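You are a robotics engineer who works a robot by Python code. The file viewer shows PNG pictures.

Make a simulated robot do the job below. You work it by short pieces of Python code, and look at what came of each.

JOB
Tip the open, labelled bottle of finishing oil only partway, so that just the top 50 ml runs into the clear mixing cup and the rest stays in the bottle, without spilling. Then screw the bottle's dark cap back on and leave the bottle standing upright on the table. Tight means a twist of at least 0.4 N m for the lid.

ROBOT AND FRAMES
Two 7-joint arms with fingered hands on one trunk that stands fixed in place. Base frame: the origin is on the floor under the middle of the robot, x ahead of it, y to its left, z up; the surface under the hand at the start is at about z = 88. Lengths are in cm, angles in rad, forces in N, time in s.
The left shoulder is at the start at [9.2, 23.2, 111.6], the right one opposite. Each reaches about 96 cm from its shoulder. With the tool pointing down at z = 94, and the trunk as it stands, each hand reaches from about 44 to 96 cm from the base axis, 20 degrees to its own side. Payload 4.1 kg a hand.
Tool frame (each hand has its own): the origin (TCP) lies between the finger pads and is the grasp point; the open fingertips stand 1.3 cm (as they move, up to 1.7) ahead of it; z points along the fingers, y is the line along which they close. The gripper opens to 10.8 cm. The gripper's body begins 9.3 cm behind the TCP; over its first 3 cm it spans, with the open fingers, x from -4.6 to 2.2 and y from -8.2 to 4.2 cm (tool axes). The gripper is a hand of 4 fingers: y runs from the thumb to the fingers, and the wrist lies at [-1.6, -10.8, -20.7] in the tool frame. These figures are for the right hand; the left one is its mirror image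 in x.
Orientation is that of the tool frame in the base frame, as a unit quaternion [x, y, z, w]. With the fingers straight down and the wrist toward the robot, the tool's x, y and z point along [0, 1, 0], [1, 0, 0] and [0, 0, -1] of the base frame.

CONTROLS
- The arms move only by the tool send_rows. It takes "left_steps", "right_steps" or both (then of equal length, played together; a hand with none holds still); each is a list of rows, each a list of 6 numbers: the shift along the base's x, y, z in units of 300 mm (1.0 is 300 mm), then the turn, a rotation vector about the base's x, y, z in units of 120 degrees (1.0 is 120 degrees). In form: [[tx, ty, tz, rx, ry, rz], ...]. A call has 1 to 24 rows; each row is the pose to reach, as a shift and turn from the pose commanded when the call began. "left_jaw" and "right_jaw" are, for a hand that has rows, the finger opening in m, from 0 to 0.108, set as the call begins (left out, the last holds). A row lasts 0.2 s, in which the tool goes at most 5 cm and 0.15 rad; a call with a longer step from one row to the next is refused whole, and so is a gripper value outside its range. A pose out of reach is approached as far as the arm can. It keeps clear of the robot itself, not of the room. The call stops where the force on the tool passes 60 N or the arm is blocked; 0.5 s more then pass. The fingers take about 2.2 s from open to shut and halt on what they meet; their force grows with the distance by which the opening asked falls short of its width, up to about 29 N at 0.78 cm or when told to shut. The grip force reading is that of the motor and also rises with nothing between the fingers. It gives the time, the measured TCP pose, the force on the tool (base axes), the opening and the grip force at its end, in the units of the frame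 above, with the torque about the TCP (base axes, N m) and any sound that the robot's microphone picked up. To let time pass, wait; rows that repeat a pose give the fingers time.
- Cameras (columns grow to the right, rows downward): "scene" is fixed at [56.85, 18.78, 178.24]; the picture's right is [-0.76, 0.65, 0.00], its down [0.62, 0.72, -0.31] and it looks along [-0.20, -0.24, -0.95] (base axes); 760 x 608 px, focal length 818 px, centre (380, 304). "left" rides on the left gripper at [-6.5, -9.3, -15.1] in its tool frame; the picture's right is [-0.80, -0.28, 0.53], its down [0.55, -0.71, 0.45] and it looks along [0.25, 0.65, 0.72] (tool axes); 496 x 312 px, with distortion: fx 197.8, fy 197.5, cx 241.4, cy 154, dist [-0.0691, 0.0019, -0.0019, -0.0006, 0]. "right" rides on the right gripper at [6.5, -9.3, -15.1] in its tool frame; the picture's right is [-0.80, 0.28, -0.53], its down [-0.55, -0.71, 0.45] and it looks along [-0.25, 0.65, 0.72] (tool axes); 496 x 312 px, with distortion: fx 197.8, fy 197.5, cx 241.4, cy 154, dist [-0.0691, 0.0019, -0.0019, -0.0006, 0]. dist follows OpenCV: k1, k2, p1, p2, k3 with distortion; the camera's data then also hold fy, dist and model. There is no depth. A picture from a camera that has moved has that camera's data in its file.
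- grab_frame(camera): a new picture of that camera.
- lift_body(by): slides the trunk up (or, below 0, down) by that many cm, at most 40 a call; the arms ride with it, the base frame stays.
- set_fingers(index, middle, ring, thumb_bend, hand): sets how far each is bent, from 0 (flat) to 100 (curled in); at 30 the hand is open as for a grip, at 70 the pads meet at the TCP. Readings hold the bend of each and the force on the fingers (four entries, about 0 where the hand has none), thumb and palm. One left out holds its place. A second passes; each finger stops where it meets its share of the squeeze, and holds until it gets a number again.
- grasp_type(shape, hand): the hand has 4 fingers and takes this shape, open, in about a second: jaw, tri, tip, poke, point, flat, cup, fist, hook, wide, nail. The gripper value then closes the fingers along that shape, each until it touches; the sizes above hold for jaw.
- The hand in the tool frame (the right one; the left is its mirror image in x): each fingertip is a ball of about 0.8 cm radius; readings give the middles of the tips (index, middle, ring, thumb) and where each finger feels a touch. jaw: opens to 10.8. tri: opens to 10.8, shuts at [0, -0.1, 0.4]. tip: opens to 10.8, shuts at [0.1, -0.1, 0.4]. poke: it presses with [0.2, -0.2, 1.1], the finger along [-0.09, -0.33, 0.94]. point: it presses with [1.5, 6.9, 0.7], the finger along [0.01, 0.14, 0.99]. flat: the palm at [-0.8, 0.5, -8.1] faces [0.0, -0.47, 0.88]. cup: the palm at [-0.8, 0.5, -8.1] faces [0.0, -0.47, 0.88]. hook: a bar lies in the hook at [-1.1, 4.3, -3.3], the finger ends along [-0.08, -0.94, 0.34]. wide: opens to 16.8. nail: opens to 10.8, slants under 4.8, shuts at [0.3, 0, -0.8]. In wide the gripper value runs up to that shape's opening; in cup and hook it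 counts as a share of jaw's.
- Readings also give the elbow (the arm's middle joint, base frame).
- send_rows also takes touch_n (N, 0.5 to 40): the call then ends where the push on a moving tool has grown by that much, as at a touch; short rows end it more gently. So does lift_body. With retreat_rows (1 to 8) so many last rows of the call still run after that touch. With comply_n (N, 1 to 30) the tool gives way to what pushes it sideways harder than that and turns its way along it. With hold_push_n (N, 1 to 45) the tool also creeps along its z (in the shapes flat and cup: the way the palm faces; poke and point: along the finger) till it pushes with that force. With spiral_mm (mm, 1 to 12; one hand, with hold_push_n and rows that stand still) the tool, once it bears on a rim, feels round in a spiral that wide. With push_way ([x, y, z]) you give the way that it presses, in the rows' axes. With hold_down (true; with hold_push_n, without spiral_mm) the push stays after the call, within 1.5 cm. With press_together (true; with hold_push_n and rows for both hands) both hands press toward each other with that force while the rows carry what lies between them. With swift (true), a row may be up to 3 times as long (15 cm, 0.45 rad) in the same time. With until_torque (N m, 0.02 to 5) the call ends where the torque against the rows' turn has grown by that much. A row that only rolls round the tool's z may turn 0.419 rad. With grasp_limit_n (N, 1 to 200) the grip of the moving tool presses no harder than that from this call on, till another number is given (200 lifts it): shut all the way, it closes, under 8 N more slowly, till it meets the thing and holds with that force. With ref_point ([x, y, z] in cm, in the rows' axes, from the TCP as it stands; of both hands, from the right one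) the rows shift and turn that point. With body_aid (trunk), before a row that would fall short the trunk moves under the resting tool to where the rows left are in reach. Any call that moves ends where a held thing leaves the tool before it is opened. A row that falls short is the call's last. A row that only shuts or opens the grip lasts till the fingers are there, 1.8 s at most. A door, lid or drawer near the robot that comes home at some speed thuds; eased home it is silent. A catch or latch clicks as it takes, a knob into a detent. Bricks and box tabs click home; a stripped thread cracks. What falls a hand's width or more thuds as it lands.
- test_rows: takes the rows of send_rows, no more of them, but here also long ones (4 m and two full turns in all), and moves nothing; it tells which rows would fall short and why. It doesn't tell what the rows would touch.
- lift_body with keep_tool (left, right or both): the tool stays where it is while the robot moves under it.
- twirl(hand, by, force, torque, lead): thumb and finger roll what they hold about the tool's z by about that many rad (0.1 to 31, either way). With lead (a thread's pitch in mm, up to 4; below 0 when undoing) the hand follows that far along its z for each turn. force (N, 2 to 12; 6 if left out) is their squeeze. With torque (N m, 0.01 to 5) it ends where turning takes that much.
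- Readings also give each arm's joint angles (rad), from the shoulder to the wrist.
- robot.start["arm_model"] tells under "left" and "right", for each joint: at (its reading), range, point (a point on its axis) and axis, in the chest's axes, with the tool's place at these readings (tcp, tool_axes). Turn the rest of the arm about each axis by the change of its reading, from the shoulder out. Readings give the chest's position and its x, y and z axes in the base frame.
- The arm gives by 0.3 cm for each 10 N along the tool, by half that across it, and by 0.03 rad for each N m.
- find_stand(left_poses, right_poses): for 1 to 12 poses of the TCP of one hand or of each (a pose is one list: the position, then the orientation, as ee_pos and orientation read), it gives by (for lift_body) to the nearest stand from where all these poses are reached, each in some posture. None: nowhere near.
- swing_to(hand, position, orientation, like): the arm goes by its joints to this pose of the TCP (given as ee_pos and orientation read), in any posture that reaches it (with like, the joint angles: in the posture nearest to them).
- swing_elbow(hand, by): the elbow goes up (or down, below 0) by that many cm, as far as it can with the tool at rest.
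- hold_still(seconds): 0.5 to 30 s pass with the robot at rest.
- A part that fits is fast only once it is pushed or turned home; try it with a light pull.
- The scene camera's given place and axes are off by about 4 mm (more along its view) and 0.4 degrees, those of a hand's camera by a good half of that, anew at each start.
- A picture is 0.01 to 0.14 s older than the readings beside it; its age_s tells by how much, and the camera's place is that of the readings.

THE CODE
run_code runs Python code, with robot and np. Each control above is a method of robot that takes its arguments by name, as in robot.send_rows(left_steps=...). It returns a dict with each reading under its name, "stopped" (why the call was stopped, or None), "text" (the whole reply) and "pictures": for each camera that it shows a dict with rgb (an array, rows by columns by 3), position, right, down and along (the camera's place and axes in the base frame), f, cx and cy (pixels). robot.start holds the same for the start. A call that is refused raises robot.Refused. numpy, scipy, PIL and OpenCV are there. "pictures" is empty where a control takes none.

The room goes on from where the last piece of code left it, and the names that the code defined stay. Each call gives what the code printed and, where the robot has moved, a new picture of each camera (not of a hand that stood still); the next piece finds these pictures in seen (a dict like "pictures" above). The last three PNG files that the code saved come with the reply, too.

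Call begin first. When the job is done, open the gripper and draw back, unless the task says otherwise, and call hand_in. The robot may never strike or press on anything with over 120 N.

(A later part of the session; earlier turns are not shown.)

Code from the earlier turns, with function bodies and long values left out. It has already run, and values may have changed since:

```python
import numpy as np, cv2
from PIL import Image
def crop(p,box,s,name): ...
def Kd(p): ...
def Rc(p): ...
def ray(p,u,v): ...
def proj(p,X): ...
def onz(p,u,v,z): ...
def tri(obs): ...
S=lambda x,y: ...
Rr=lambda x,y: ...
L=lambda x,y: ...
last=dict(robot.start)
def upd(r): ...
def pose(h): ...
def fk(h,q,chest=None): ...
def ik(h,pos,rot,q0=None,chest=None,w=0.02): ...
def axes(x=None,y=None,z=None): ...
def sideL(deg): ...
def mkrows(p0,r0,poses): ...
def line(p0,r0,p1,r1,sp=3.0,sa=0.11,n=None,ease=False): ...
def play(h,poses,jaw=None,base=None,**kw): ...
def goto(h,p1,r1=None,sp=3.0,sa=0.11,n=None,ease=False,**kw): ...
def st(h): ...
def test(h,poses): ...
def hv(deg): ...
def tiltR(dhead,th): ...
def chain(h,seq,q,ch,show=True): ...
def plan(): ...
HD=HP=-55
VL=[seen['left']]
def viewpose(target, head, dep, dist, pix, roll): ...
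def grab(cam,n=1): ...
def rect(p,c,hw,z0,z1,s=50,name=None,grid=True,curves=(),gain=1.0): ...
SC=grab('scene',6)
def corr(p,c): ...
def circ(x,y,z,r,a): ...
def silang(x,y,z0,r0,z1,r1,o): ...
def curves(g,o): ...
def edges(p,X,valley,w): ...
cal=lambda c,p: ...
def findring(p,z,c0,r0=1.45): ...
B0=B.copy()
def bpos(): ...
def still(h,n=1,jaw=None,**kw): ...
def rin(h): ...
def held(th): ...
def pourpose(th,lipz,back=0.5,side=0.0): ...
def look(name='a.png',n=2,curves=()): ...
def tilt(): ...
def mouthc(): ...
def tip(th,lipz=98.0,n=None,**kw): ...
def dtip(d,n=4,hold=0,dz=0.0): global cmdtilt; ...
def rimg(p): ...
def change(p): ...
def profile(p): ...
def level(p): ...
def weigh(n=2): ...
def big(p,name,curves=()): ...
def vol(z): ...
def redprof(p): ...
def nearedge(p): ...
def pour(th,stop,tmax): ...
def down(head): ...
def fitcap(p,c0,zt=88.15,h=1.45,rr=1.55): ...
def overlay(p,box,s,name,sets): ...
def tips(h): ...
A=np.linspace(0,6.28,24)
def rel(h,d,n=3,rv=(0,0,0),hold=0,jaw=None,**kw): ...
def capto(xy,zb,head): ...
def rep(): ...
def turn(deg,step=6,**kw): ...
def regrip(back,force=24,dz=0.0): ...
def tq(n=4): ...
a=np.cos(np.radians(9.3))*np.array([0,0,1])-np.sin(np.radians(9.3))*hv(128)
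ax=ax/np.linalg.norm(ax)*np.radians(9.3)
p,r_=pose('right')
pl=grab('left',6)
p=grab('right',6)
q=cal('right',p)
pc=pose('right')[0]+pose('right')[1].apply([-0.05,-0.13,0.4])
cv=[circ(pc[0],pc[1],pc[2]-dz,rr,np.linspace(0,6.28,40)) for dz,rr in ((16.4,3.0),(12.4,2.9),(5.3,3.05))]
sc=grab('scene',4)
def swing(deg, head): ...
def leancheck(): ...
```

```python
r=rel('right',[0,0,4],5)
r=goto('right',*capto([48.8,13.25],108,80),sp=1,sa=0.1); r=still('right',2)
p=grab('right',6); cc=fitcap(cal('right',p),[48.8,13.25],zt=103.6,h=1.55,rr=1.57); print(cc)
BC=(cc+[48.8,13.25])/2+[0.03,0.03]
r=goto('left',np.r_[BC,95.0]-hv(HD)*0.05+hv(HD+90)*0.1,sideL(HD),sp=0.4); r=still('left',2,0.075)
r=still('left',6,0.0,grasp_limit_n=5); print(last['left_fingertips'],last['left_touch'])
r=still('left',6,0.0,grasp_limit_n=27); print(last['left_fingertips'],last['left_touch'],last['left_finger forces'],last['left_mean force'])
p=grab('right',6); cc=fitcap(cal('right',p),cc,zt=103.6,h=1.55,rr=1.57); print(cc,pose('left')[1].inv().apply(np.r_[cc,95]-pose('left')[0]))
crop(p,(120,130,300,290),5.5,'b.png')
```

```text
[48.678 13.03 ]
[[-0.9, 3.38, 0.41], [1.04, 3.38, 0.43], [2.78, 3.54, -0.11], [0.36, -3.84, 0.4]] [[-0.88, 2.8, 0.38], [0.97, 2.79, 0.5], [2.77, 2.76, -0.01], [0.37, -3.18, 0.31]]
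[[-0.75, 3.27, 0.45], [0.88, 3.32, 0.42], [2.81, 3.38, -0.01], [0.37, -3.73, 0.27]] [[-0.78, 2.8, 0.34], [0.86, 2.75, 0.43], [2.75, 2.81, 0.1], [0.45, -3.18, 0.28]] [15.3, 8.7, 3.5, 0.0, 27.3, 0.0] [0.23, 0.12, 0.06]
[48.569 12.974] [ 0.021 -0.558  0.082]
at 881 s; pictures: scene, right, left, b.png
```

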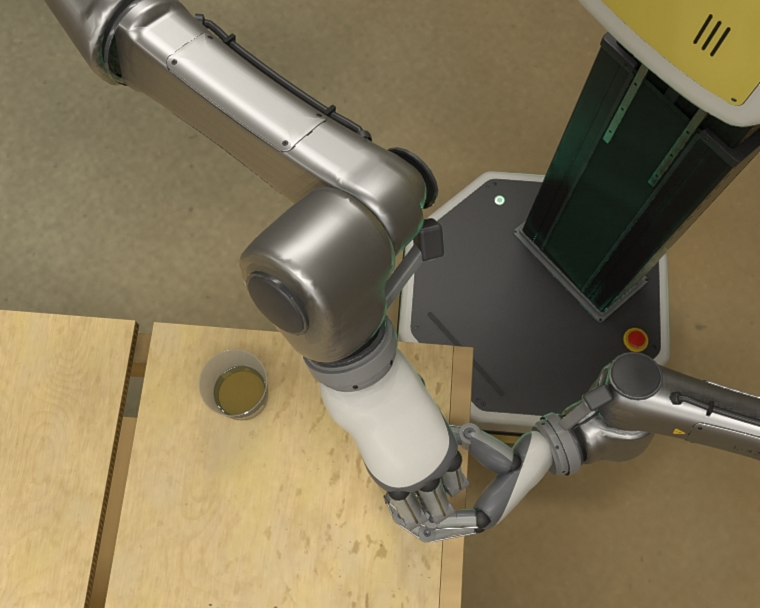

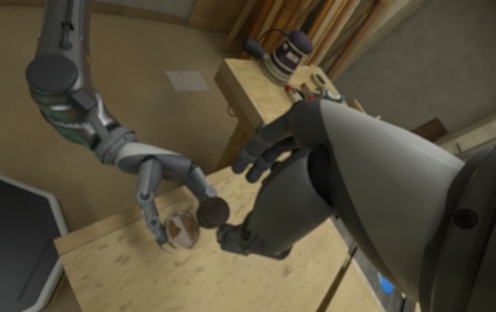

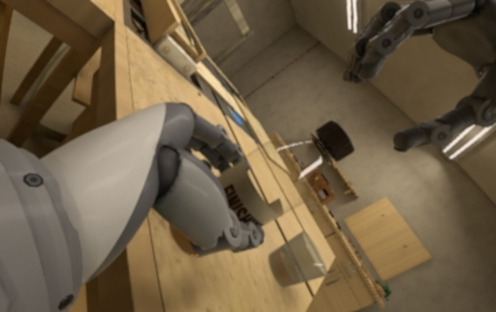

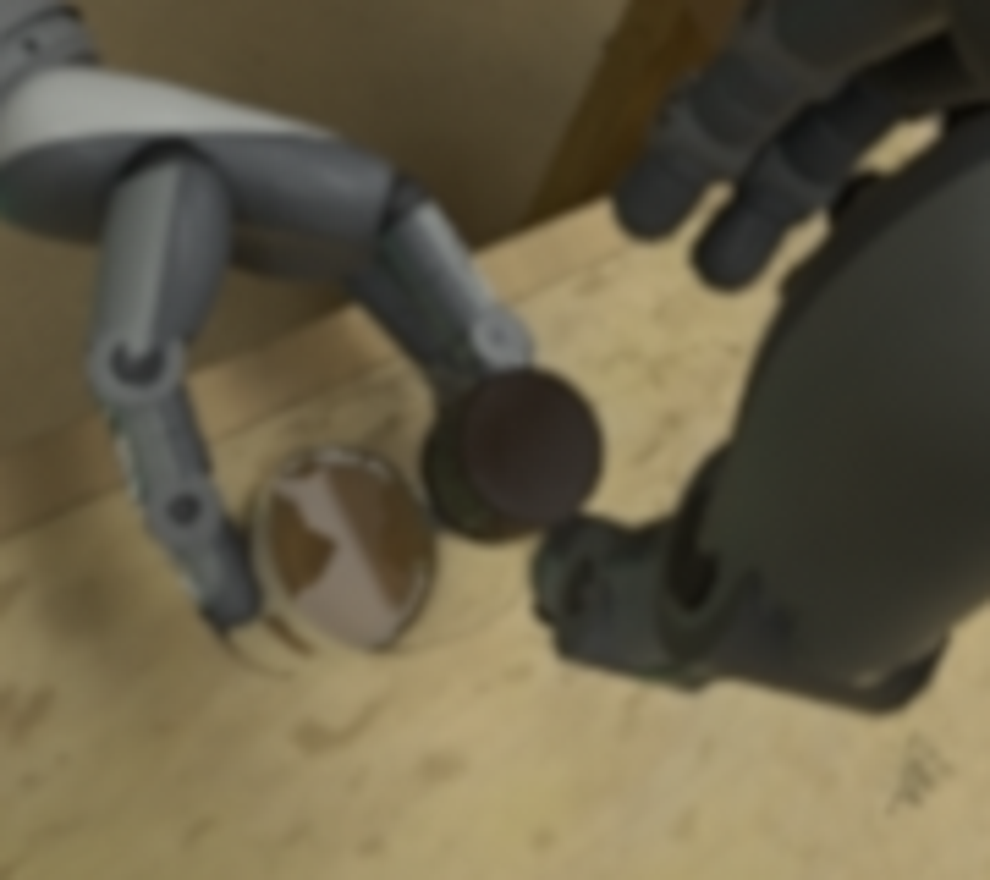

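```python
r=goto('right',*capto([48.68,13.08],103.55,80),sp=0.5,touch_n=3); r=still('right',2)
r=still('right',5,0.0,grasp_limit_n=6); r=still('right',6,0.0,grasp_limit_n=29); rep(); print(last['right_touch'])
r=upd(robot.hold_still(seconds=2)); f=np.array(r['right_mean force']); print(f)
if np.linalg.norm(f[:2])>1.0: rel('right',[f[0]*0.04,f[1]*0.04,0],2,hold=1)
r=rel('right',[0,0,-0.15],2,hold=4); print(last['right_mean force'],last['left_mean force'])
def lz(): t=last['left_touch']; return np.array([t[0][2],t[3][2]])
z0=lz(); tot=0; log=[]
try:
    for i in range(12):
        d=4 if (not log or log[-1]<0.3) else 2.2
        r=turn(-d,step=2.2); tot+=d
        t_=tq(2); m=(t_[0]-t_[1])/2; log.append(m); print('   ',tot,t_,lz())
        if r['stopped'] or m>0.51 or abs((lz()-z0).mean())>0.4 or (len(log)>2 and m<max(log)-0.08): break
finally:
    print('final',tq(3))
    r=turn(max(2,min(12,log[-1]*22)),step=3); print(tq(2),last['left_touch'])
pl=grab('left',6); rect(pl,[48.8,13.2],6,92,108,50,'a.png',gain=1.4);
```

```text
t 887.9 cap [ 48.59  13.14 103.54] head 80.2 F [-1.0, -0.6, 0.9] [0.26, 0.12, 0.1] T [0.04, -0.02, 0.08] | L F [0.9, -0.1, 0.8] T [-0.06, -0.02, -0.02] ff [10.9, 8.2, 0.1, 0.0, 19.3, 0.1]
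[[0.69, 1.41, 0.43], [-0.85, 1.55, 0.49], None, [-0.16, -1.49, 0.32]]
[-0.1   0.07  0.04]
[-0.17, 0.37, 1.67] [0.49, -0.25, -0.08]
t 892.5 cap [ 48.71  12.97 103.52] head 76.2 F [-0.7, 0.9, 1.8] [-0.17, 0.37, 1.67] T [0.02, -0.02, 0.1] | L F [2.0, -0.5, -0.8] T [-0.06, 0.08, -0.04] ff [13.9, 11.2, 0.0, 0.1, 23.3, 0.1]
    4 [ 0.155 -0.145] [0.43 0.27]
t 894.4 cap [ 48.7   12.99 103.51] head 72.8 F [-2.0, 1.1, 2.0] [-1.35, 0.92, 2.76] T [0.07, 0.01, 0.29] | L F [1.3, -1.2, -0.2] T [-0.05, 0.05, -0.26] ff [18.3, 12.1, 0.0, 0.0, 22.9, 0.0]
    8 [ 0.325 -0.26 ] [0.4  0.28]
t 896.3 cap [ 48.73  13.06 103.41] head 68.8 F [-0.1, 1.2, 2.4] [-1.03, 0.97, 3.06] T [0.07, -0.02, 0.3] | L F [0.8, -1.0, -0.1] T [0.04, 0.06, -0.31] ff [16.4, 12.7, 0.0, 0.1, 22.8, 0.0]
    12 [ 0.35  -0.315] [0.4  0.24]
t 898.0 cap [ 48.73  13.09 103.4 ] head 66.7 F [-2.0, 1.2, 2.5] [-0.73, 1.26, 2.26] T [0.07, -0.02, 0.39] | L F [1.6, -0.3, -0.3] T [-0.03, 0.11, -0.35] ff [17.4, 12.1, 0.1, 0.0, 22.7, 0.0]
    14.2 [ 0.375 -0.4  ] [0.41 0.33]
t 899.7 cap [ 48.69  13.11 103.48] head 64.8 F [-0.8, 0.4, 0.0] [-1.42, 1.0, 2.2] T [0.07, -0.01, 0.38] | L F [1.1, -1.1, -0.7] T [-0.06, 0.12, -0.38] ff [17.4, 11.8, 0.2, 0.0, 22.4, 0.0]
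    16.4 [ 0.375 -0.37 ] [0.45 0.26]
t 901.5 cap [ 48.67  13.13 103.46] head 62.3 F [-1.7, 0.9, 0.9] [-1.1, 0.31, -0.03] T [0.05, 0.01, 0.42] | L F [1.5, -0.1, -0.3] T [-0.02, 0.07, -0.39] ff [18.5, 13.6, 0.0, 0.0, 23.2, 0.0]
    18.599999999999998 [ 0.415 -0.405] [0.43 0.32]
t 903.2 cap [ 48.65  13.12 103.46] head 60.2 F [-3.2, 0.7, 3.8] [-1.99, 1.03, 2.47] T [0.04, -0.01, 0.39] | L F [3.2, -2.4, -0.4] T [-0.03, 0.09, -0.34] ff [17.8, 14.1, 0.0, 0.0, 21.2, 0.0]
    20.799999999999997 [ 0.2  -0.25] [0.35 0.29]
final [ 0.22  -0.253]
t 906.6 cap [ 48.65  13.06 103.46] head 64.6 F [-1.9, 1.0, 3.4] [-2.09, 0.99, 3.3] T [0.06, 0.02, 0.2] | L F [1.6, -0.3, -0.2] T [-0.04, 0.15, -0.19] ff [14.6, 13.5, 0.0, 0.1, 24.2, 0.1]
[ 0.18  -0.215] [[-0.91, 2.84, 0.41], [0.86, 2.81, 0.46], [2.69, 2.95, 0.02], [0.41, -3.07, 0.29]]
at 908 s; pictures: scene, right, a.png
```

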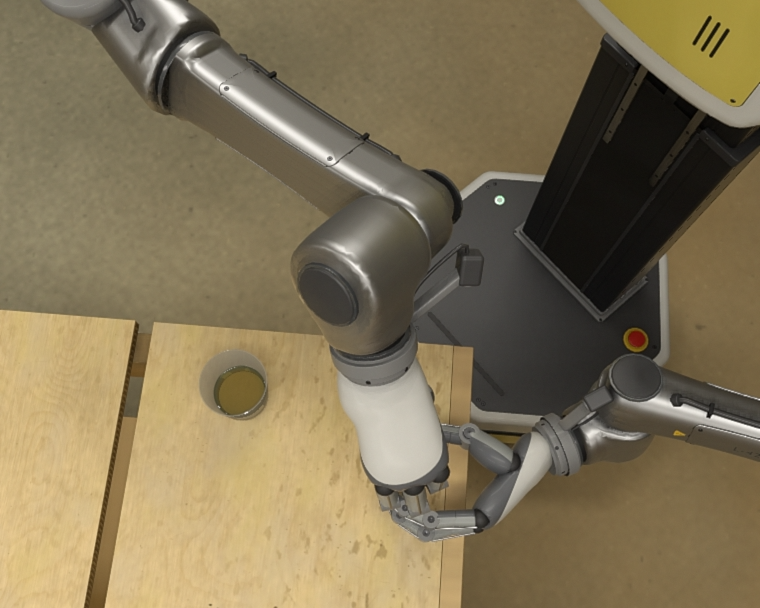

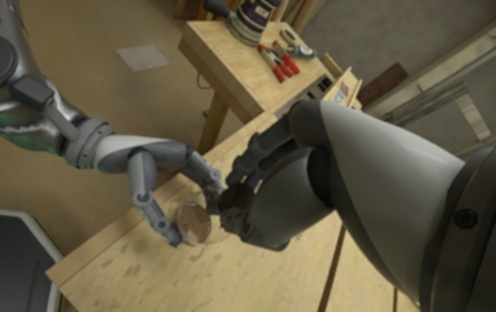

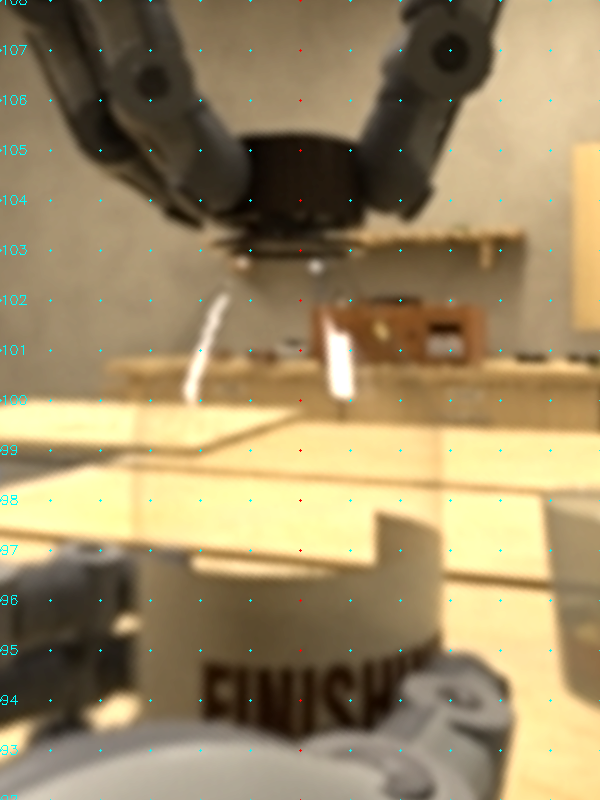

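```python
print([k for k in last if not k.startswith(('left_','right_'))], list(seen))
plB=pl
r=still('right',3,0.05); r=upd(robot.hold_still(seconds=1)); print(last['left_touch'],last['left_ft_torque'])
p=grab('right',6); cc=fitcap(cal('right',p),[48.7,13.1],zt=103.6,h=1.55,rr=1.57); print(cc)
CT=np.array([-0.05,-0.05,1.33])
r=goto('right',*capto(cc,103.45,75),sp=0.5,sa=0.06); r=still('right',2)
plC=grab('left',6)
r=still('right',5,0.0,grasp_limit_n=6); r=still('right',8,0.0,grasp_limit_n=200); rep(); print(last['right_touch'],last['right_gripper_force'])
r=upd(robot.hold_still(seconds=2)); print(r['right_mean force'],r['right_finger forces'],r['right_gripper_force'],r['right_ft_torque'])
r=turn(-30,step=2.5,until_torque=0.5); print(last['right_gripper_force'],last['right_touch'],last['left_touch']); print(tq(2))
plD=grab('left',6)
ims=[seen['left']] if 'left' in seen else []
Image.fromarray(np.hstack([rect(p_,[48.8,13.2],4,92,107,48,gain=1.5) for p_ in ims+[plB,plC,plD]])).save('a.png')
```

```text
['stopped', 'text', 'clock', 'trunk travel left (down, up)', 'chest position', 'chest axes', 'pictures', 'arm_model', 'left hand out of reach, approached as far as the arm can', "left joints allow a turn about the tool's z of", "right joints allow a turn about the tool's z of", 'stopped in row 13 (left hand)', 'stopped in row 13 (right hand)', 'stopped in row 7 (right hand)', 'the right tool went since the first touch', 'stopped in row 4 (right hand)', 'stopped in row 9 (right hand)', 'stopped in row 12 (right hand)'] ['scene', 'right', 'left']
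[[-0.96, 2.85, 0.36], [0.89, 2.82, 0.36], [2.74, 2.89, -0.08], [0.31, -3.1, 0.3]] [0.03, -0.01, 0.03]
[48.413 12.996]
t 918.0 cap [ 48.46  13.04 103.45] head 74.8 F [-0.7, -0.3, -0.1] [-0.49, 0.35, -0.03] T [0.08, 0.0, -0.03] | L F [1.6, -0.2, 0.5] T [-0.04, 0.07, 0.02] ff [11.0, 7.5, 0.0, 0.1, 17.8, 0.1]
[[0.55, 1.35, 0.45], [-0.93, 1.77, 0.35], None, [-0.19, -1.33, 0.23]] 19.7
[-0.54, 0.09, -0.02] [10.8, 7.2, 0.0, 0.0, 17.2, 0.0] 20.2 [0.05, -0.01, -0.01]
t 923.2 cap [ 48.32  13.18 103.49] head 45.1 F [-1.9, 2.8, 1.7] [-0.54, 0.09, -0.02] T [0.02, 0.0, 0.01] | L F [2.0, -3.6, 2.9] T [0.06, 0.15, 0.02] ff [6.5, 11.4, 12.1, 0.0, 20.2, 0.1]
28.8 [[0.2, 0.23, -0.06], [-1.1, 1.67, 0.49], [-2.46, 1.26, -0.07], [-0.26, -1.02, 0.41]] [[-0.82, 2.83, 0.41], [0.89, 2.81, 0.3], [2.75, 2.89, -0.05], [0.39, -3.1, 0.35]]
[ 0.05 -0.02]
at 924 s; pictures: scene, right, a.png
```

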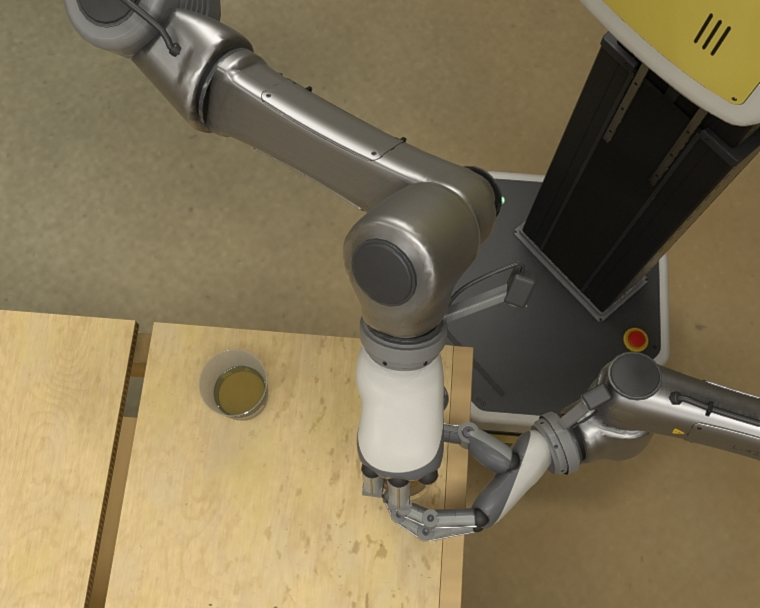

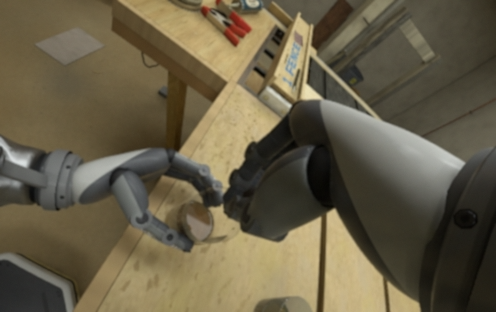

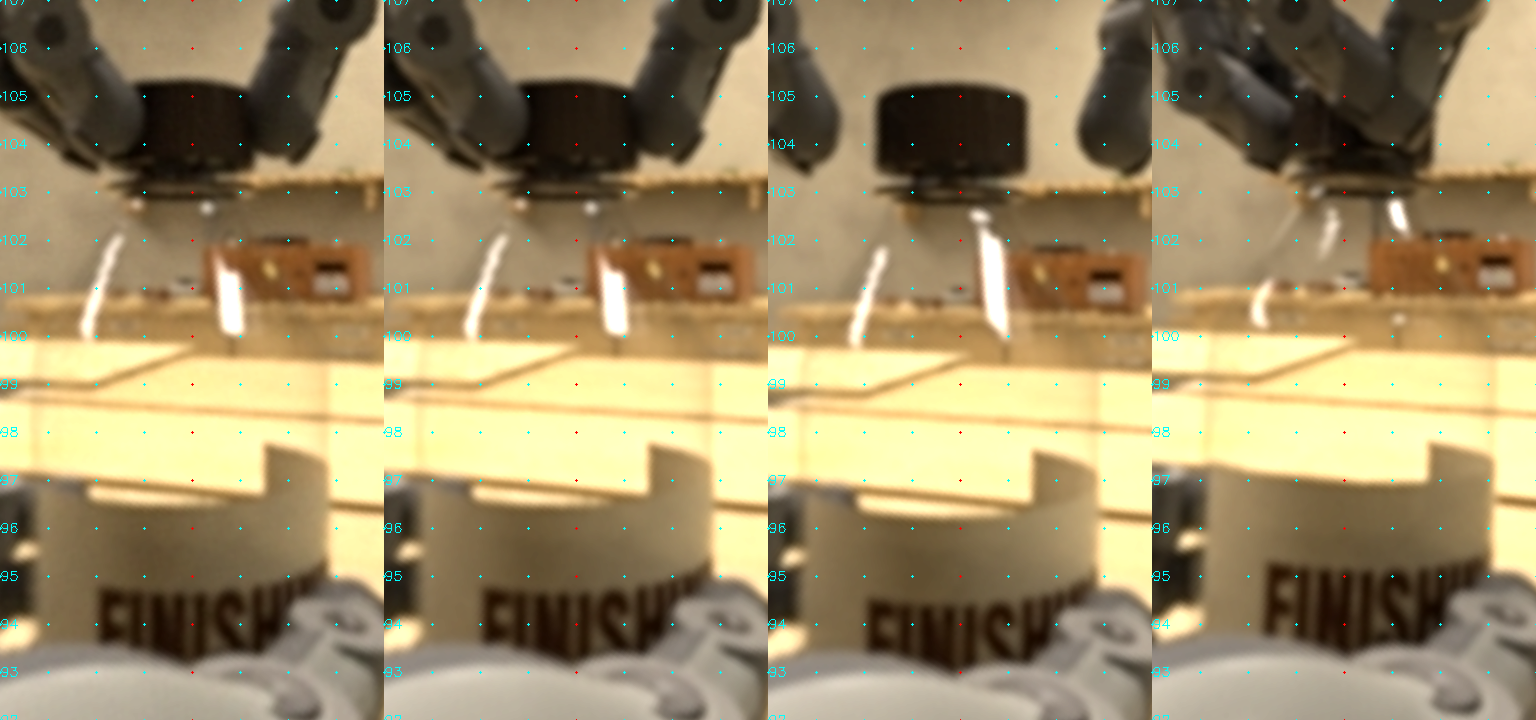

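```python
r=still('right',3,0.06); r=upd(robot.hold_still(seconds=1)); rep()
r=rel('right',[0,0,4.5],6)
r=still('left',4,0.0,grasp_limit_n=6); r=still('left',4,0.0,grasp_limit_n=1.5); print(last['left_opening'],last['left_finger forces'])
r=still('left',4,0.066); r=upd(robot.hold_still(seconds=2)); print(last['left_opening'],last['left_finger forces'],last['left_mean force'])
r=still('left',2,0.08); r=upd(robot.hold_still(seconds=1))
r=goto('right',*capto([48.7,13.1],108,130),sp=1,sa=0.1); r=still('right',2)
p=grab('right',6); cc=fitcap(cal('right',p),[48.7,13.1],zt=103.6,h=1.55,rr=1.57); print(cc)
overlay(p,(120,130,300,290),5.5,'b.png',[(proj(cal('right',p),circ(*cc,z,rr,A)),(0,255,0)) for z,rr in ((105.15,1.57),(92.3,2.9))])
pl=grab('left',6); rect(pl,[48.8,13.2],6,92,108,50,'a.png',gain=1.4);
```

```text
t 928.2 cap [ 48.34  13.05 103.46] head 45.1 F [-0.2, -0.6, -0.6] [-0.19, -0.08, 0.26] T [0.01, -0.02, 0.03] | L F [-0.4, 1.0, 2.7] T [-0.02, 0.03, -0.03] ff [0.1, 0.0, 0.0, 0.0, 0.1, 0.0]
5.46 [1.8, 1.5, 0.5, 0.1, 3.6, 0.0]
6.8 [0.0, 0.1, 0.0, 0.0, 0.1, 0.1] [-0.16, 0.04, 0.11]
[48.362 13.218]
at 942 s; pictures: scene, right, left, b.png, a.png
```

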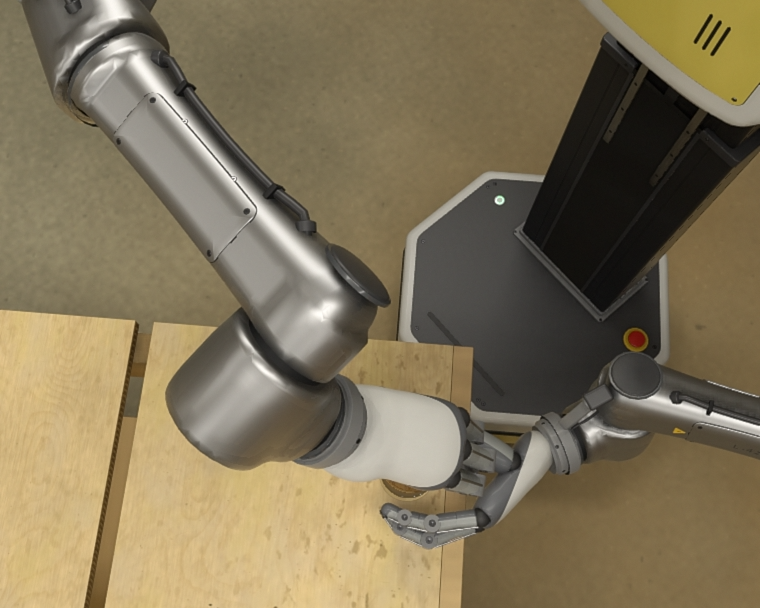

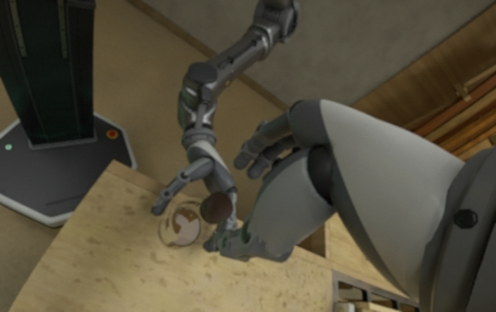

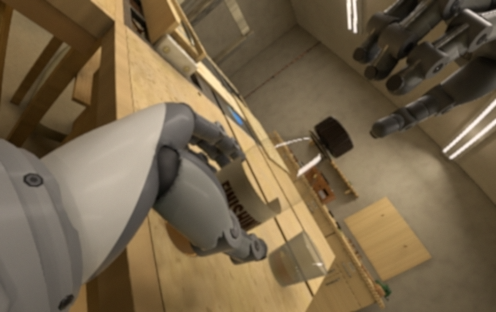

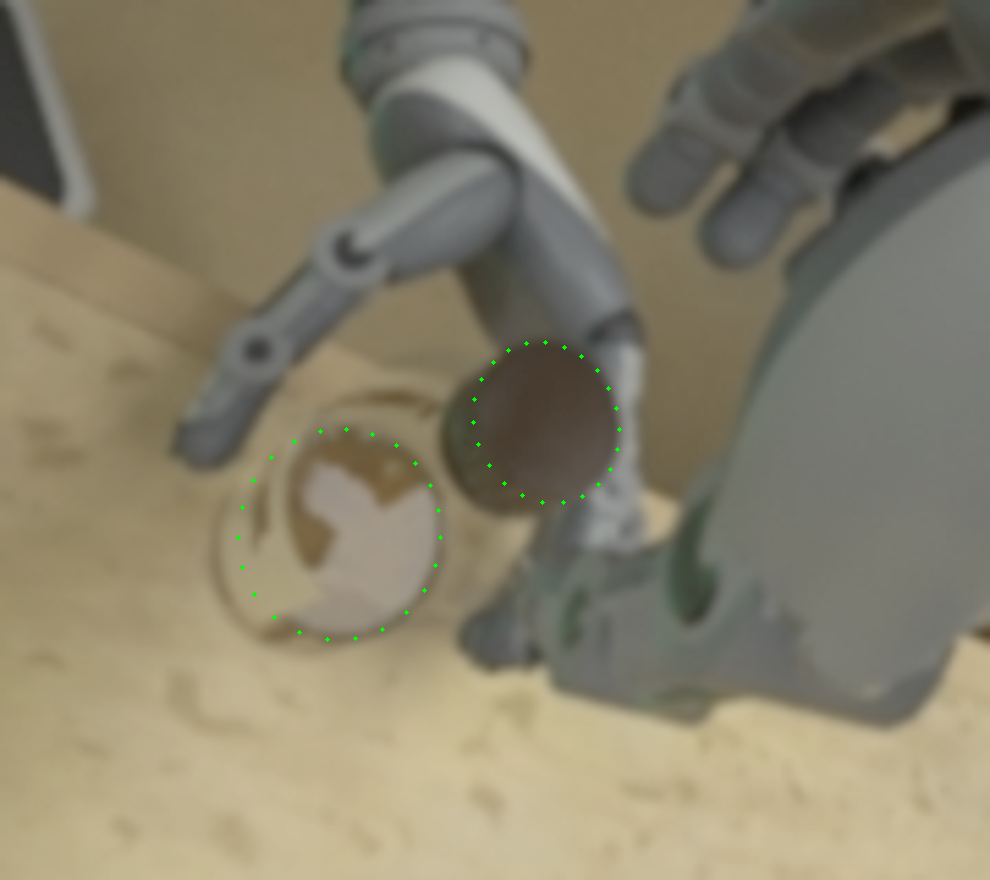

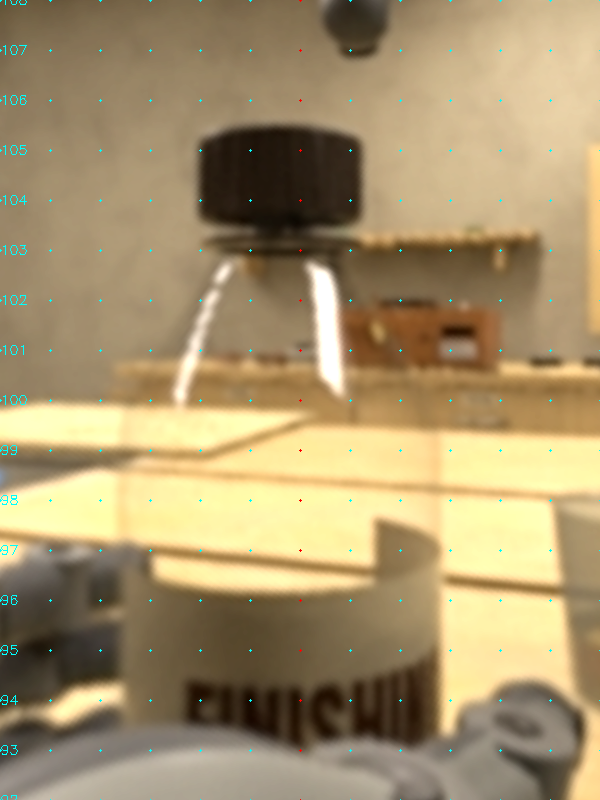

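```python
BC=np.array([48.42,13.45])
r=goto('left',np.r_[BC,97.2]-hv(HD)*0.1+hv(HD+90)*0.15,sideL(HD),sp=0.4); r=still('left',2,0.072)
r=still('left',6,0.0,grasp_limit_n=5); print(last['left_fingertips'],last['left_touch'])
r=still('left',6,0.0,grasp_limit_n=28); print(last['left_fingertips'],last['left_touch'],last['left_finger forces'],last['left_mean force'],last['left_gripper_force'])
p=grab('right',6); cc=fitcap(cal('right',p),cc,zt=103.6,h=1.55,rr=1.57); print(cc,pose('left')[1].inv().apply(np.r_[cc,97.2]-pose('left')[0]))
CT=np.array([0.1,-0.1,1.33])
r=goto('right',*capto(cc+[0.05,0.1],105.5,138),sp=0.8,jaw=0.05)
r=goto('right',*capto(cc+[0.05,0.1],103.55,138),sp=0.5,touch_n=3); r=still('right',2)
p=grab('right',6); c2=fitcap(cal('right',p),cc,zt=103.6,h=1.55,rr=1.57); print(c2,pose('right')[1].inv().apply(np.r_[c2,104.4]-pose('right')[0]))
r=still('right',5,0.0,grasp_limit_n=6); print(last['right_touch'],last['right_finger forces'],last['right_mean force'])
r=still('right',8,0.0,grasp_limit_n=200); rep(); print(last['right_touch'],last['right_gripper_force'])
r=upd(robot.hold_still(seconds=3)); print(r['right_mean force'],r['right_finger forces'],r['right_fingertips'],pose('right')[1].inv().apply(r['right_mean force']))
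```

```text
[[-0.8, 3.5, 0.53], [0.89, 3.53, 0.46], [2.81, 3.51, 0.09], [0.38, -3.84, 0.33]] [[-0.8, 2.87, 0.37], [0.97, 2.91, 0.45], [2.79, 2.87, 0.0], [0.39, -3.14, 0.51]]
[[-0.88, 3.34, 0.38], [0.9, 3.34, 0.37], [2.74, 3.46, -0.04], [0.3, -3.56, 0.28]] [[-0.88, 2.9, 0.38], [0.88, 2.83, 0.38], [2.65, 2.92, 0.04], [0.29, -3.16, 0.32]] [15.4, 8.8, 4.0, 0.0, 28.3, 0.0] [-0.21, 0.12, 0.03] 28.4
[48.314 13.19 ] [-0.112 -0.521  0.245]
[48.364 13.241] [ 0.256 -0.072  0.5  ]
[[0.6, 1.4, 0.37], [-0.65, 1.41, 0.39], None, [-0.1, -1.5, 0.28]] [2.7, 1.6, 0.0, 0.1, 3.8, 0.0] [-0.19, 0.03, 0.09]
t 956.5 cap [ 48.5   13.36 103.57] head 138.1 F [0.7, 0.3, -0.5] [-0.16, 0.18, 0.16] T [0.02, 0.04, -0.04] | L F [0.7, -0.3, 0.1] T [0.06, -0.11, 0.03] ff [16.7, 10.5, 0.0, 0.0, 27.1, 0.1]
[[0.87, 1.41, 0.43], [-0.8, 1.49, 0.43], None, [0.01, -1.37, 0.21]] 29.2
[0.28, 0.13, 0.02] [18.0, 11.0, 0.0, 0.0, 27.1, 0.0] [[0.88, 1.8, 0.4], [-0.99, 1.86, 0.39], [-2.65, 1.23, -0.04], [-0.14, -1.98, 0.25]] [-0.284 -0.122 -0.02 ]
at 959 s; pictures: scene, right, left
```

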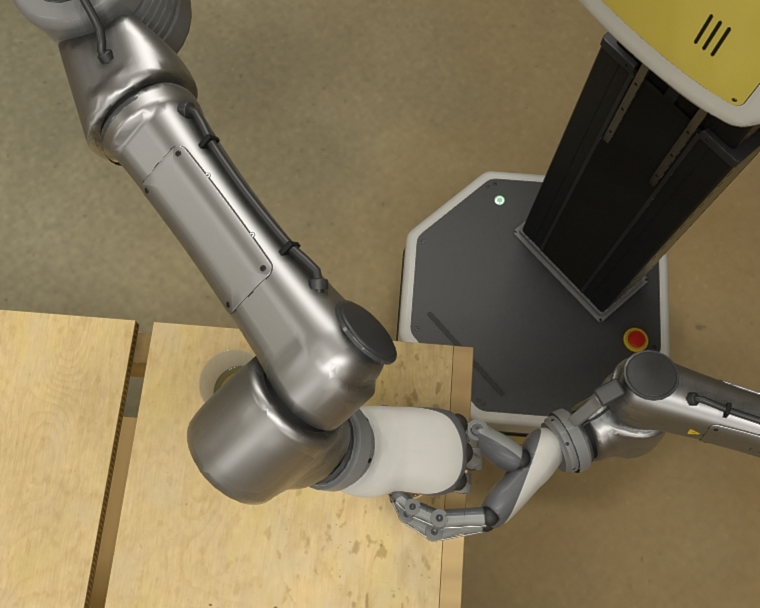

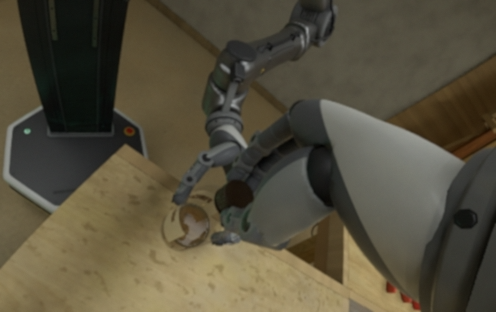

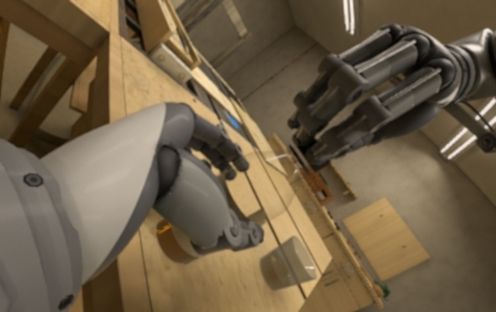

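```python
CT=np.array([0.05,-0.02,1.33]); log=[]; tot=0
for i in range(10):
    d=4 if (not log or log[-1]<0.3) else 2.4
    r=turn(-d,step=2.4); tot+=d
    a_=(r['right_ft_torque'][2]-r['left_ft_torque'][2])/2
    t_=tq(1); m=(a_+(t_[0]-t_[1])/2)/2; log.append(m); ft=last['right_fingertips']
    print('   ',tot,round(a_,2),t_,'tips',ft[0][:2],ft[1][:2],ft[3][:2],lz(),last['right_gripper_force'])
    if r['stopped'] or m>0.49 or ft[0][1]<1.3 or (len(log)>2 and m<max(log)-0.06): break
print('held',tq(4))
r=still('right',3,0.05); r=upd(robot.hold_still(seconds=1)); rep(); print(last['left_touch'])
print([k for k in last if not k.startswith(('left_','right_','stopped'))])
pl=grab('left',6); rect(pl,[48.5,13.4],6,92,108,50,'a.png',gain=1.4);
```

```text
t 960.4 cap [ 48.41  13.41 103.57] head 134.4 F [-0.3, -0.2, -0.1] [0.28, 0.13, 0.02] T [0.0, 0.07, 0.21] | L F [-0.1, -0.8, -0.3] T [-0.01, 0.01, -0.2] ff [18.2, 10.9, 0.1, 0.0, 27.1, 0.0]
    4 0.21 [ 0.16 -0.17] tips [0.88, 1.8] [-0.99, 1.86] [-0.14, -1.98] [0.38 0.31] 29.3
t 961.8 cap [ 48.38  13.36 103.69] head 131.0 F [-0.4, 0.7, 0.3] [0.44, 0.68, -0.12] T [0.0, 0.03, 0.37] | L F [-0.1, 0.7, 0.1] T [-0.01, -0.02, -0.34] ff [17.7, 10.1, 0.0, 0.1, 26.2, 0.0]
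    8 0.35 [ 0.29 -0.33] tips [0.88, 1.8] [-0.99, 1.86] [-0.14, -1.98] [0.41 0.3 ] 28.9
t 963.0 cap [ 48.36  13.36 103.7 ] head 128.5 F [0.1, 1.0, 1.0] [-0.09, 1.0, 0.15] T [0.01, 0.05, 0.4] | L F [0.0, -2.2, -0.5] T [0.1, -0.07, -0.38] ff [17.3, 10.6, 0.0, 0.1, 26.3, 0.0]
    10.4 0.39 [ 0.34 -0.39] tips [1.03, 1.79] [-0.87, 2.0] [-0.14, -1.98] [0.41 0.29] 29.3
t 964.2 cap [ 48.36  13.34 103.64] head 126.2 F [1.2, 0.5, 0.1] [0.04, 0.96, -0.07] T [0.04, 0.03, 0.42] | L F [0.3, -1.2, 0.4] T [0.07, 0.0, -0.42] ff [16.8, 10.7, 0.0, 0.1, 24.8, 0.0]
    12.8 0.42 [ 0.45 -0.4 ] tips [1.03, 1.79] [-0.87, 2.0] [-0.14, -1.98] [0.39 0.35] 29.1
t 965.4 cap [ 48.4   13.37 103.55] head 123.6 F [-1.2, 0.1, -0.6] [0.14, 0.47, 0.61] T [0.02, 0.0, 0.29] | L F [0.4, 0.1, -0.8] T [-0.01, 0.08, -0.25] ff [15.4, 11.8, 0.1, 0.1, 20.6, 0.1]
    15.200000000000001 0.27 [ 0.27 -0.27] tips [0.99, 1.72] [-0.87, 2.0] [-0.14, -1.98] [0.41 0.29] 29.0
held [ 0.255 -0.275]
t 971.0 cap [ 48.37  13.41 103.53] head 123.1 F [-0.9, -0.8, 0.9] [-0.07, -0.08, 0.55] T [0.0, 0.0, 0.03] | L F [-0.3, 0.5, -0.2] T [0.0, 0.02, 0.02] ff [0.1, 0.0, 0.0, 0.0, 0.0, 0.0]
[[-0.89, 2.92, 0.38], [0.92, 2.85, 0.38], [2.73, 2.9, 0.02], [0.34, -3.11, 0.35]]
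['text', 'clock', 'trunk travel left (down, up)', 'chest position', 'chest axes', 'pictures', 'arm_model', 'left hand out of reach, approached as far as the arm can', "left joints allow a turn about the tool's z of", "right joints allow a turn about the tool's z of", 'the right tool went since the first touch']
at 971 s; pictures: scene, right, a.png
```

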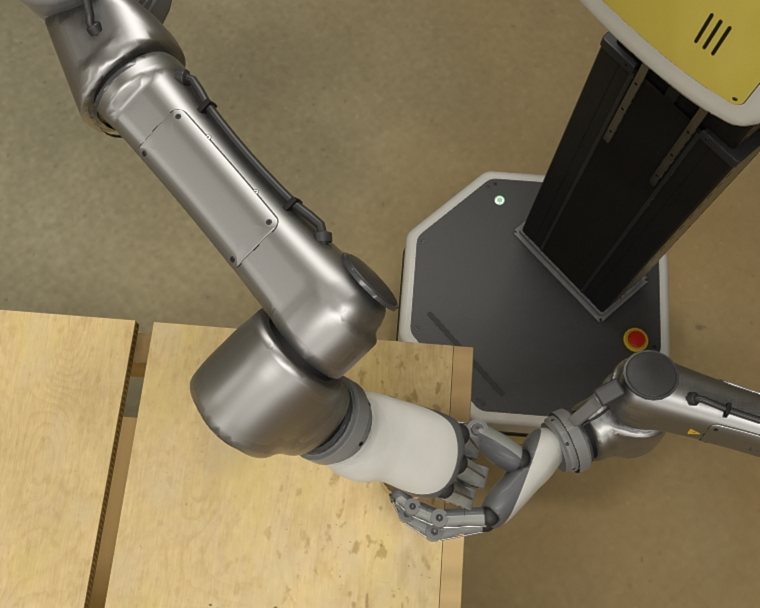

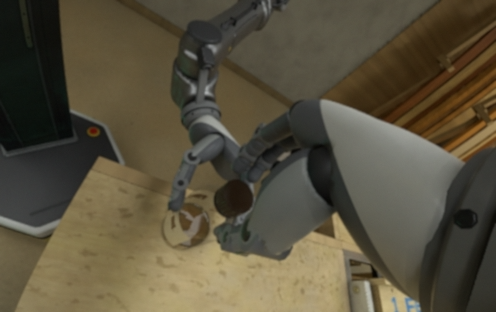

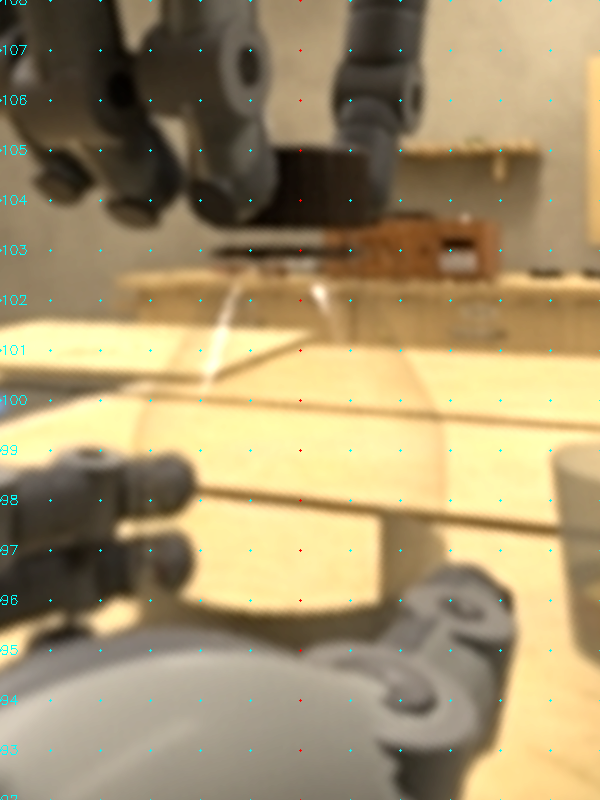

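```python
r=still('right',2,0.08)
r=rel('right',[0,0,8],8)
r=still('left',4,0.0,grasp_limit_n=5); r=still('left',3,0.075); r=still('left',2,0.108)
r=upd(robot.hold_still(seconds=1)); print(last['left_finger forces'],last['left_mean force'])
p,r_=pose('left'); r=goto('left',p-hv(HD)*8,r_,sp=1.0,touch_n=3)
r=goto('left',p-hv(HD)*15+[0,0,-3],r_,sp=1.5)
r=goto('right',[52,5,117],down(70),sp=2,sa=0.1,jaw=0.108)
r=goto('right',[54,-18,117],down(30),sp=2.5,sa=0.1)
r=upd(robot.hold_still(seconds=5)); print(r['text'][-600:])
pl=grab('left',8); sc=grab('scene',6)
Image.fromarray(np.hstack([rect(VL[1],B0,5,86,107,45,gain=1.3),rect(pl,[48.45,13.4],5,86,107,45,gain=1.3)])).save('a.png')
crop(sc,(170,320,490,560),3.5,'b.png')
d=np.clip(np.abs(sc['rgb'].astype(int)-SC['rgb'])*5,0,255).astype(np.uint8); crop(d,(130,300,500,608),3,'c.png')
```

```text
[0.0, 0.1, 0.0, 0.0, 0.1, 0.1] [0.08, 0.03, 0.16]
2, 0.0]
right_mean force: [-0.01, 0.1, -0.07]
right_ft_torque: [0.0, 0.0, -0.01]
right_opening: 10.47
right_gripper_force: 0.1
right_shape: jaw
right_bend: [31.0, 30.0, 30.0, 32.0]
right_finger forces: [0.0, 0.0, 0.1, 0.0, 0.1, 0.1]
right_fingertips: [[0.86, 5.92, 0.55], [-1.01, 6.22, 0.46], [-2.78, 6.22, 0.02], [-0.63, -6.14, 0.2]]
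right_joint angles: [1.073, 1.292, -1.115, 2.442, 0.941, -1.101, 1.002]
right_elbow: [29.89, -55.55, 137.19]
trunk travel left (down, up): [-87.2, 6.8]
chest position: [0.3, 0.05, 136.49]
chest axes: [[1.0, 0.0, -0.0023], [0.0, 1.0, -0.0003], [0.0023, 0.0003, 1.0]]
at 995 s; pictures: scene, right, left, a.png, b.png, c.png
```

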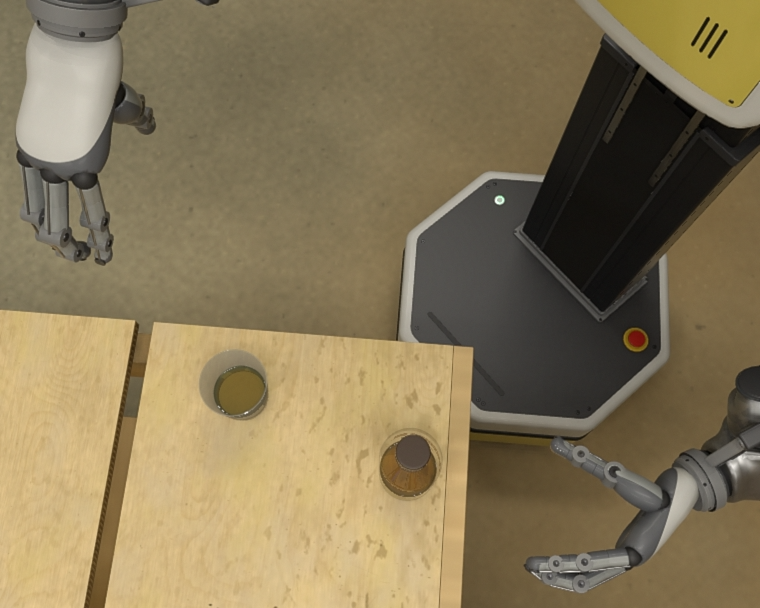

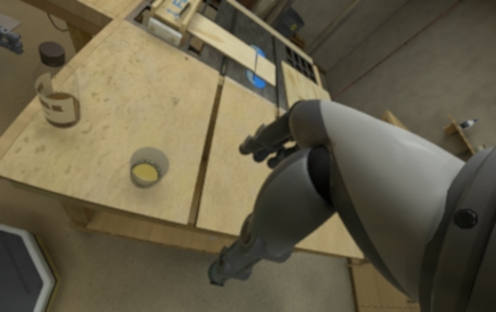

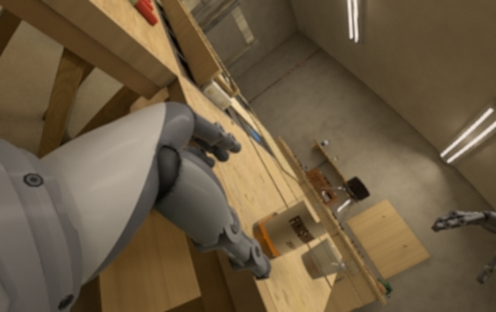

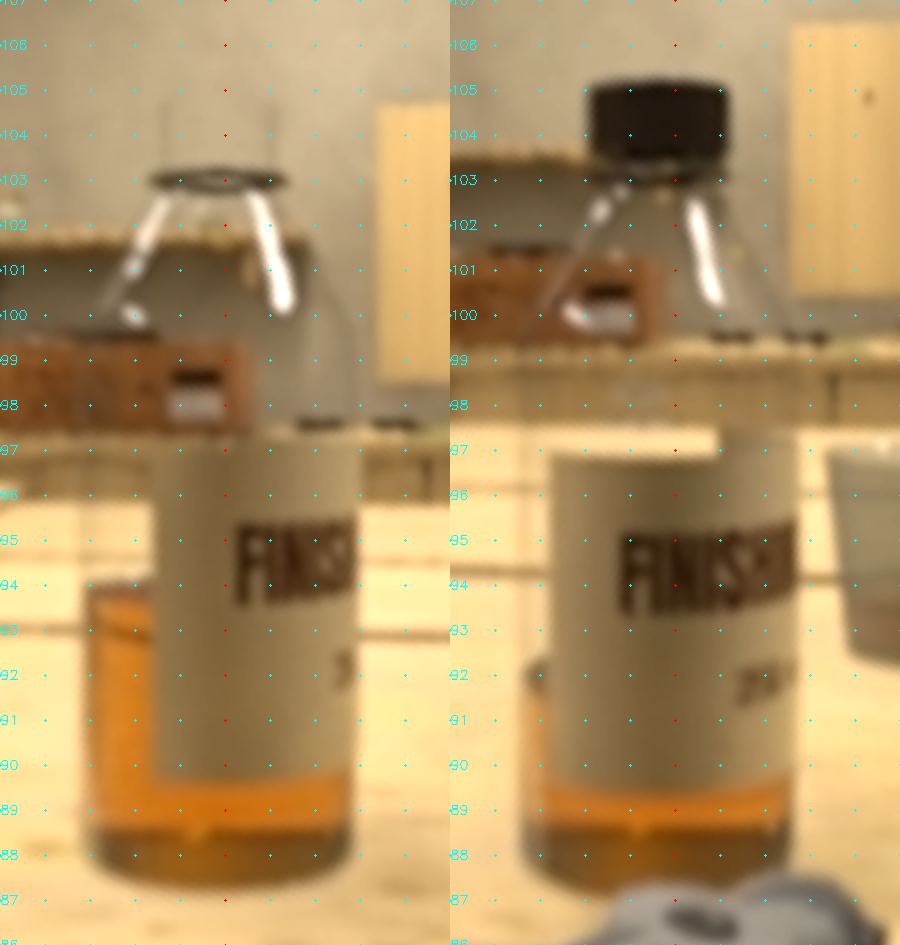

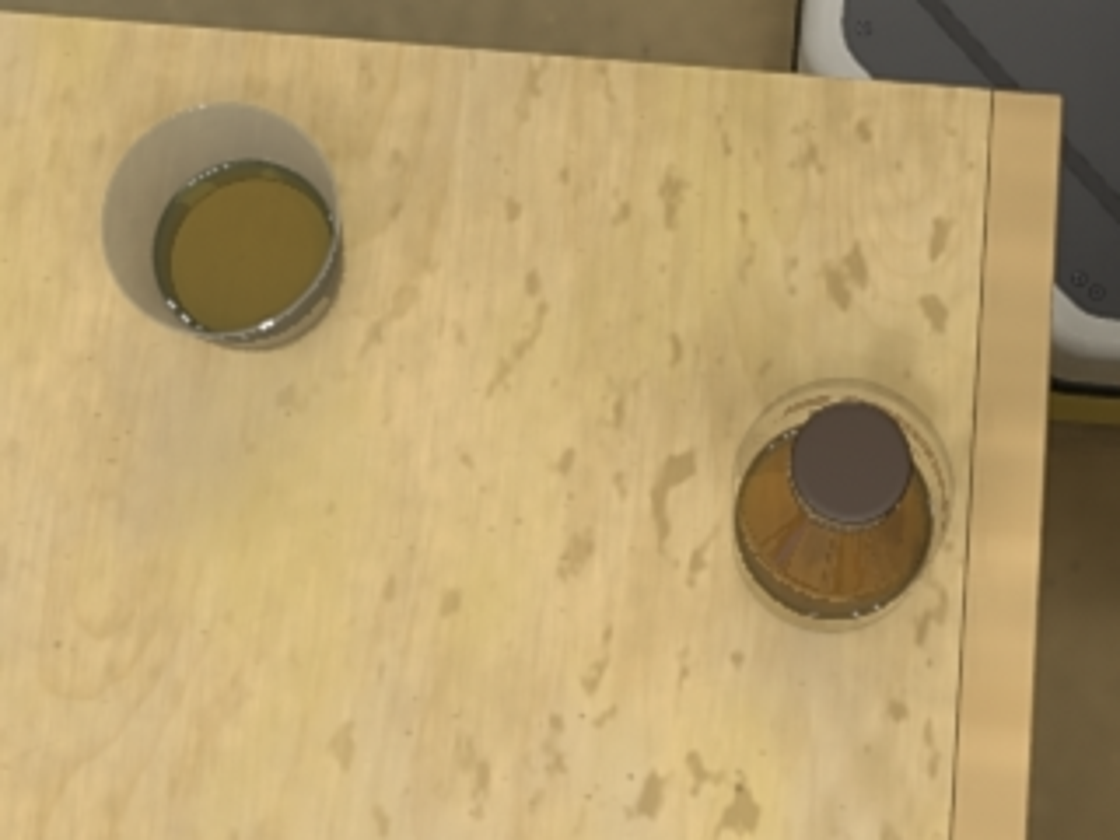

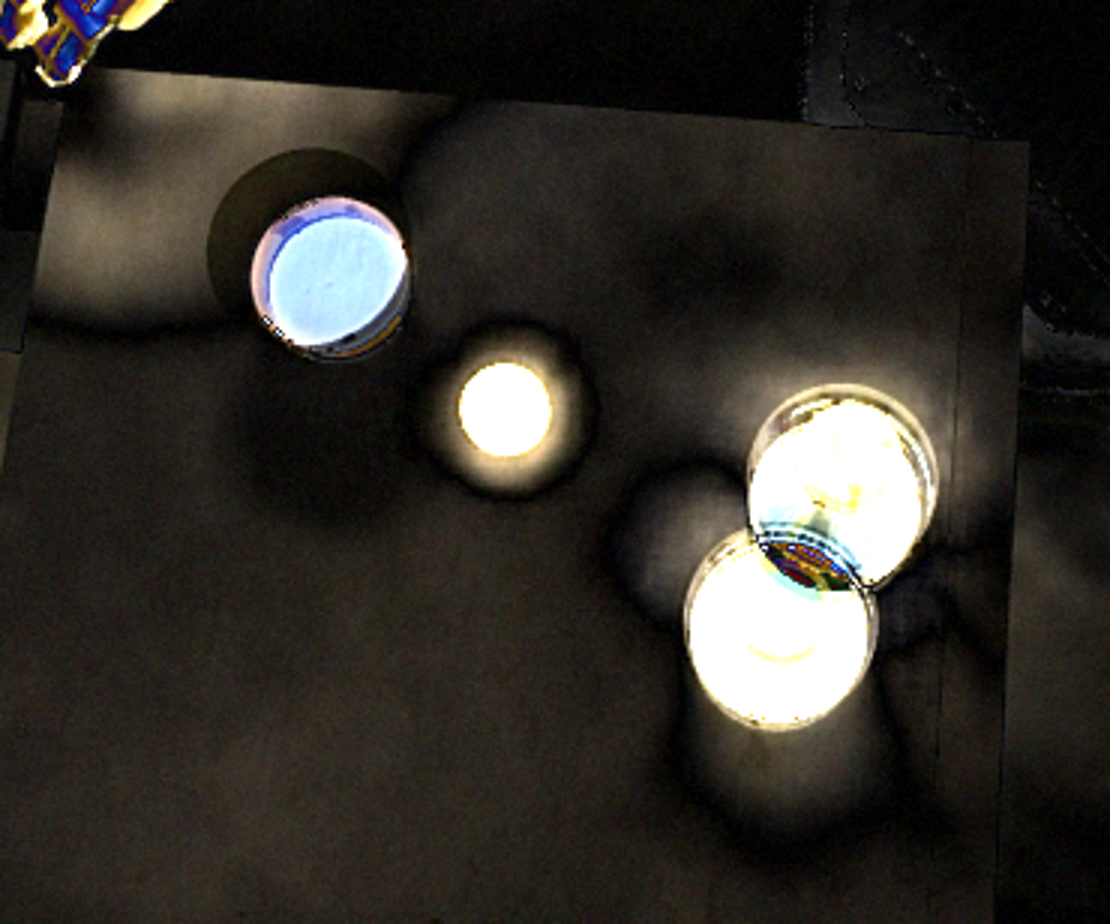

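Request:
hand_in()

```text
Handed in.
```

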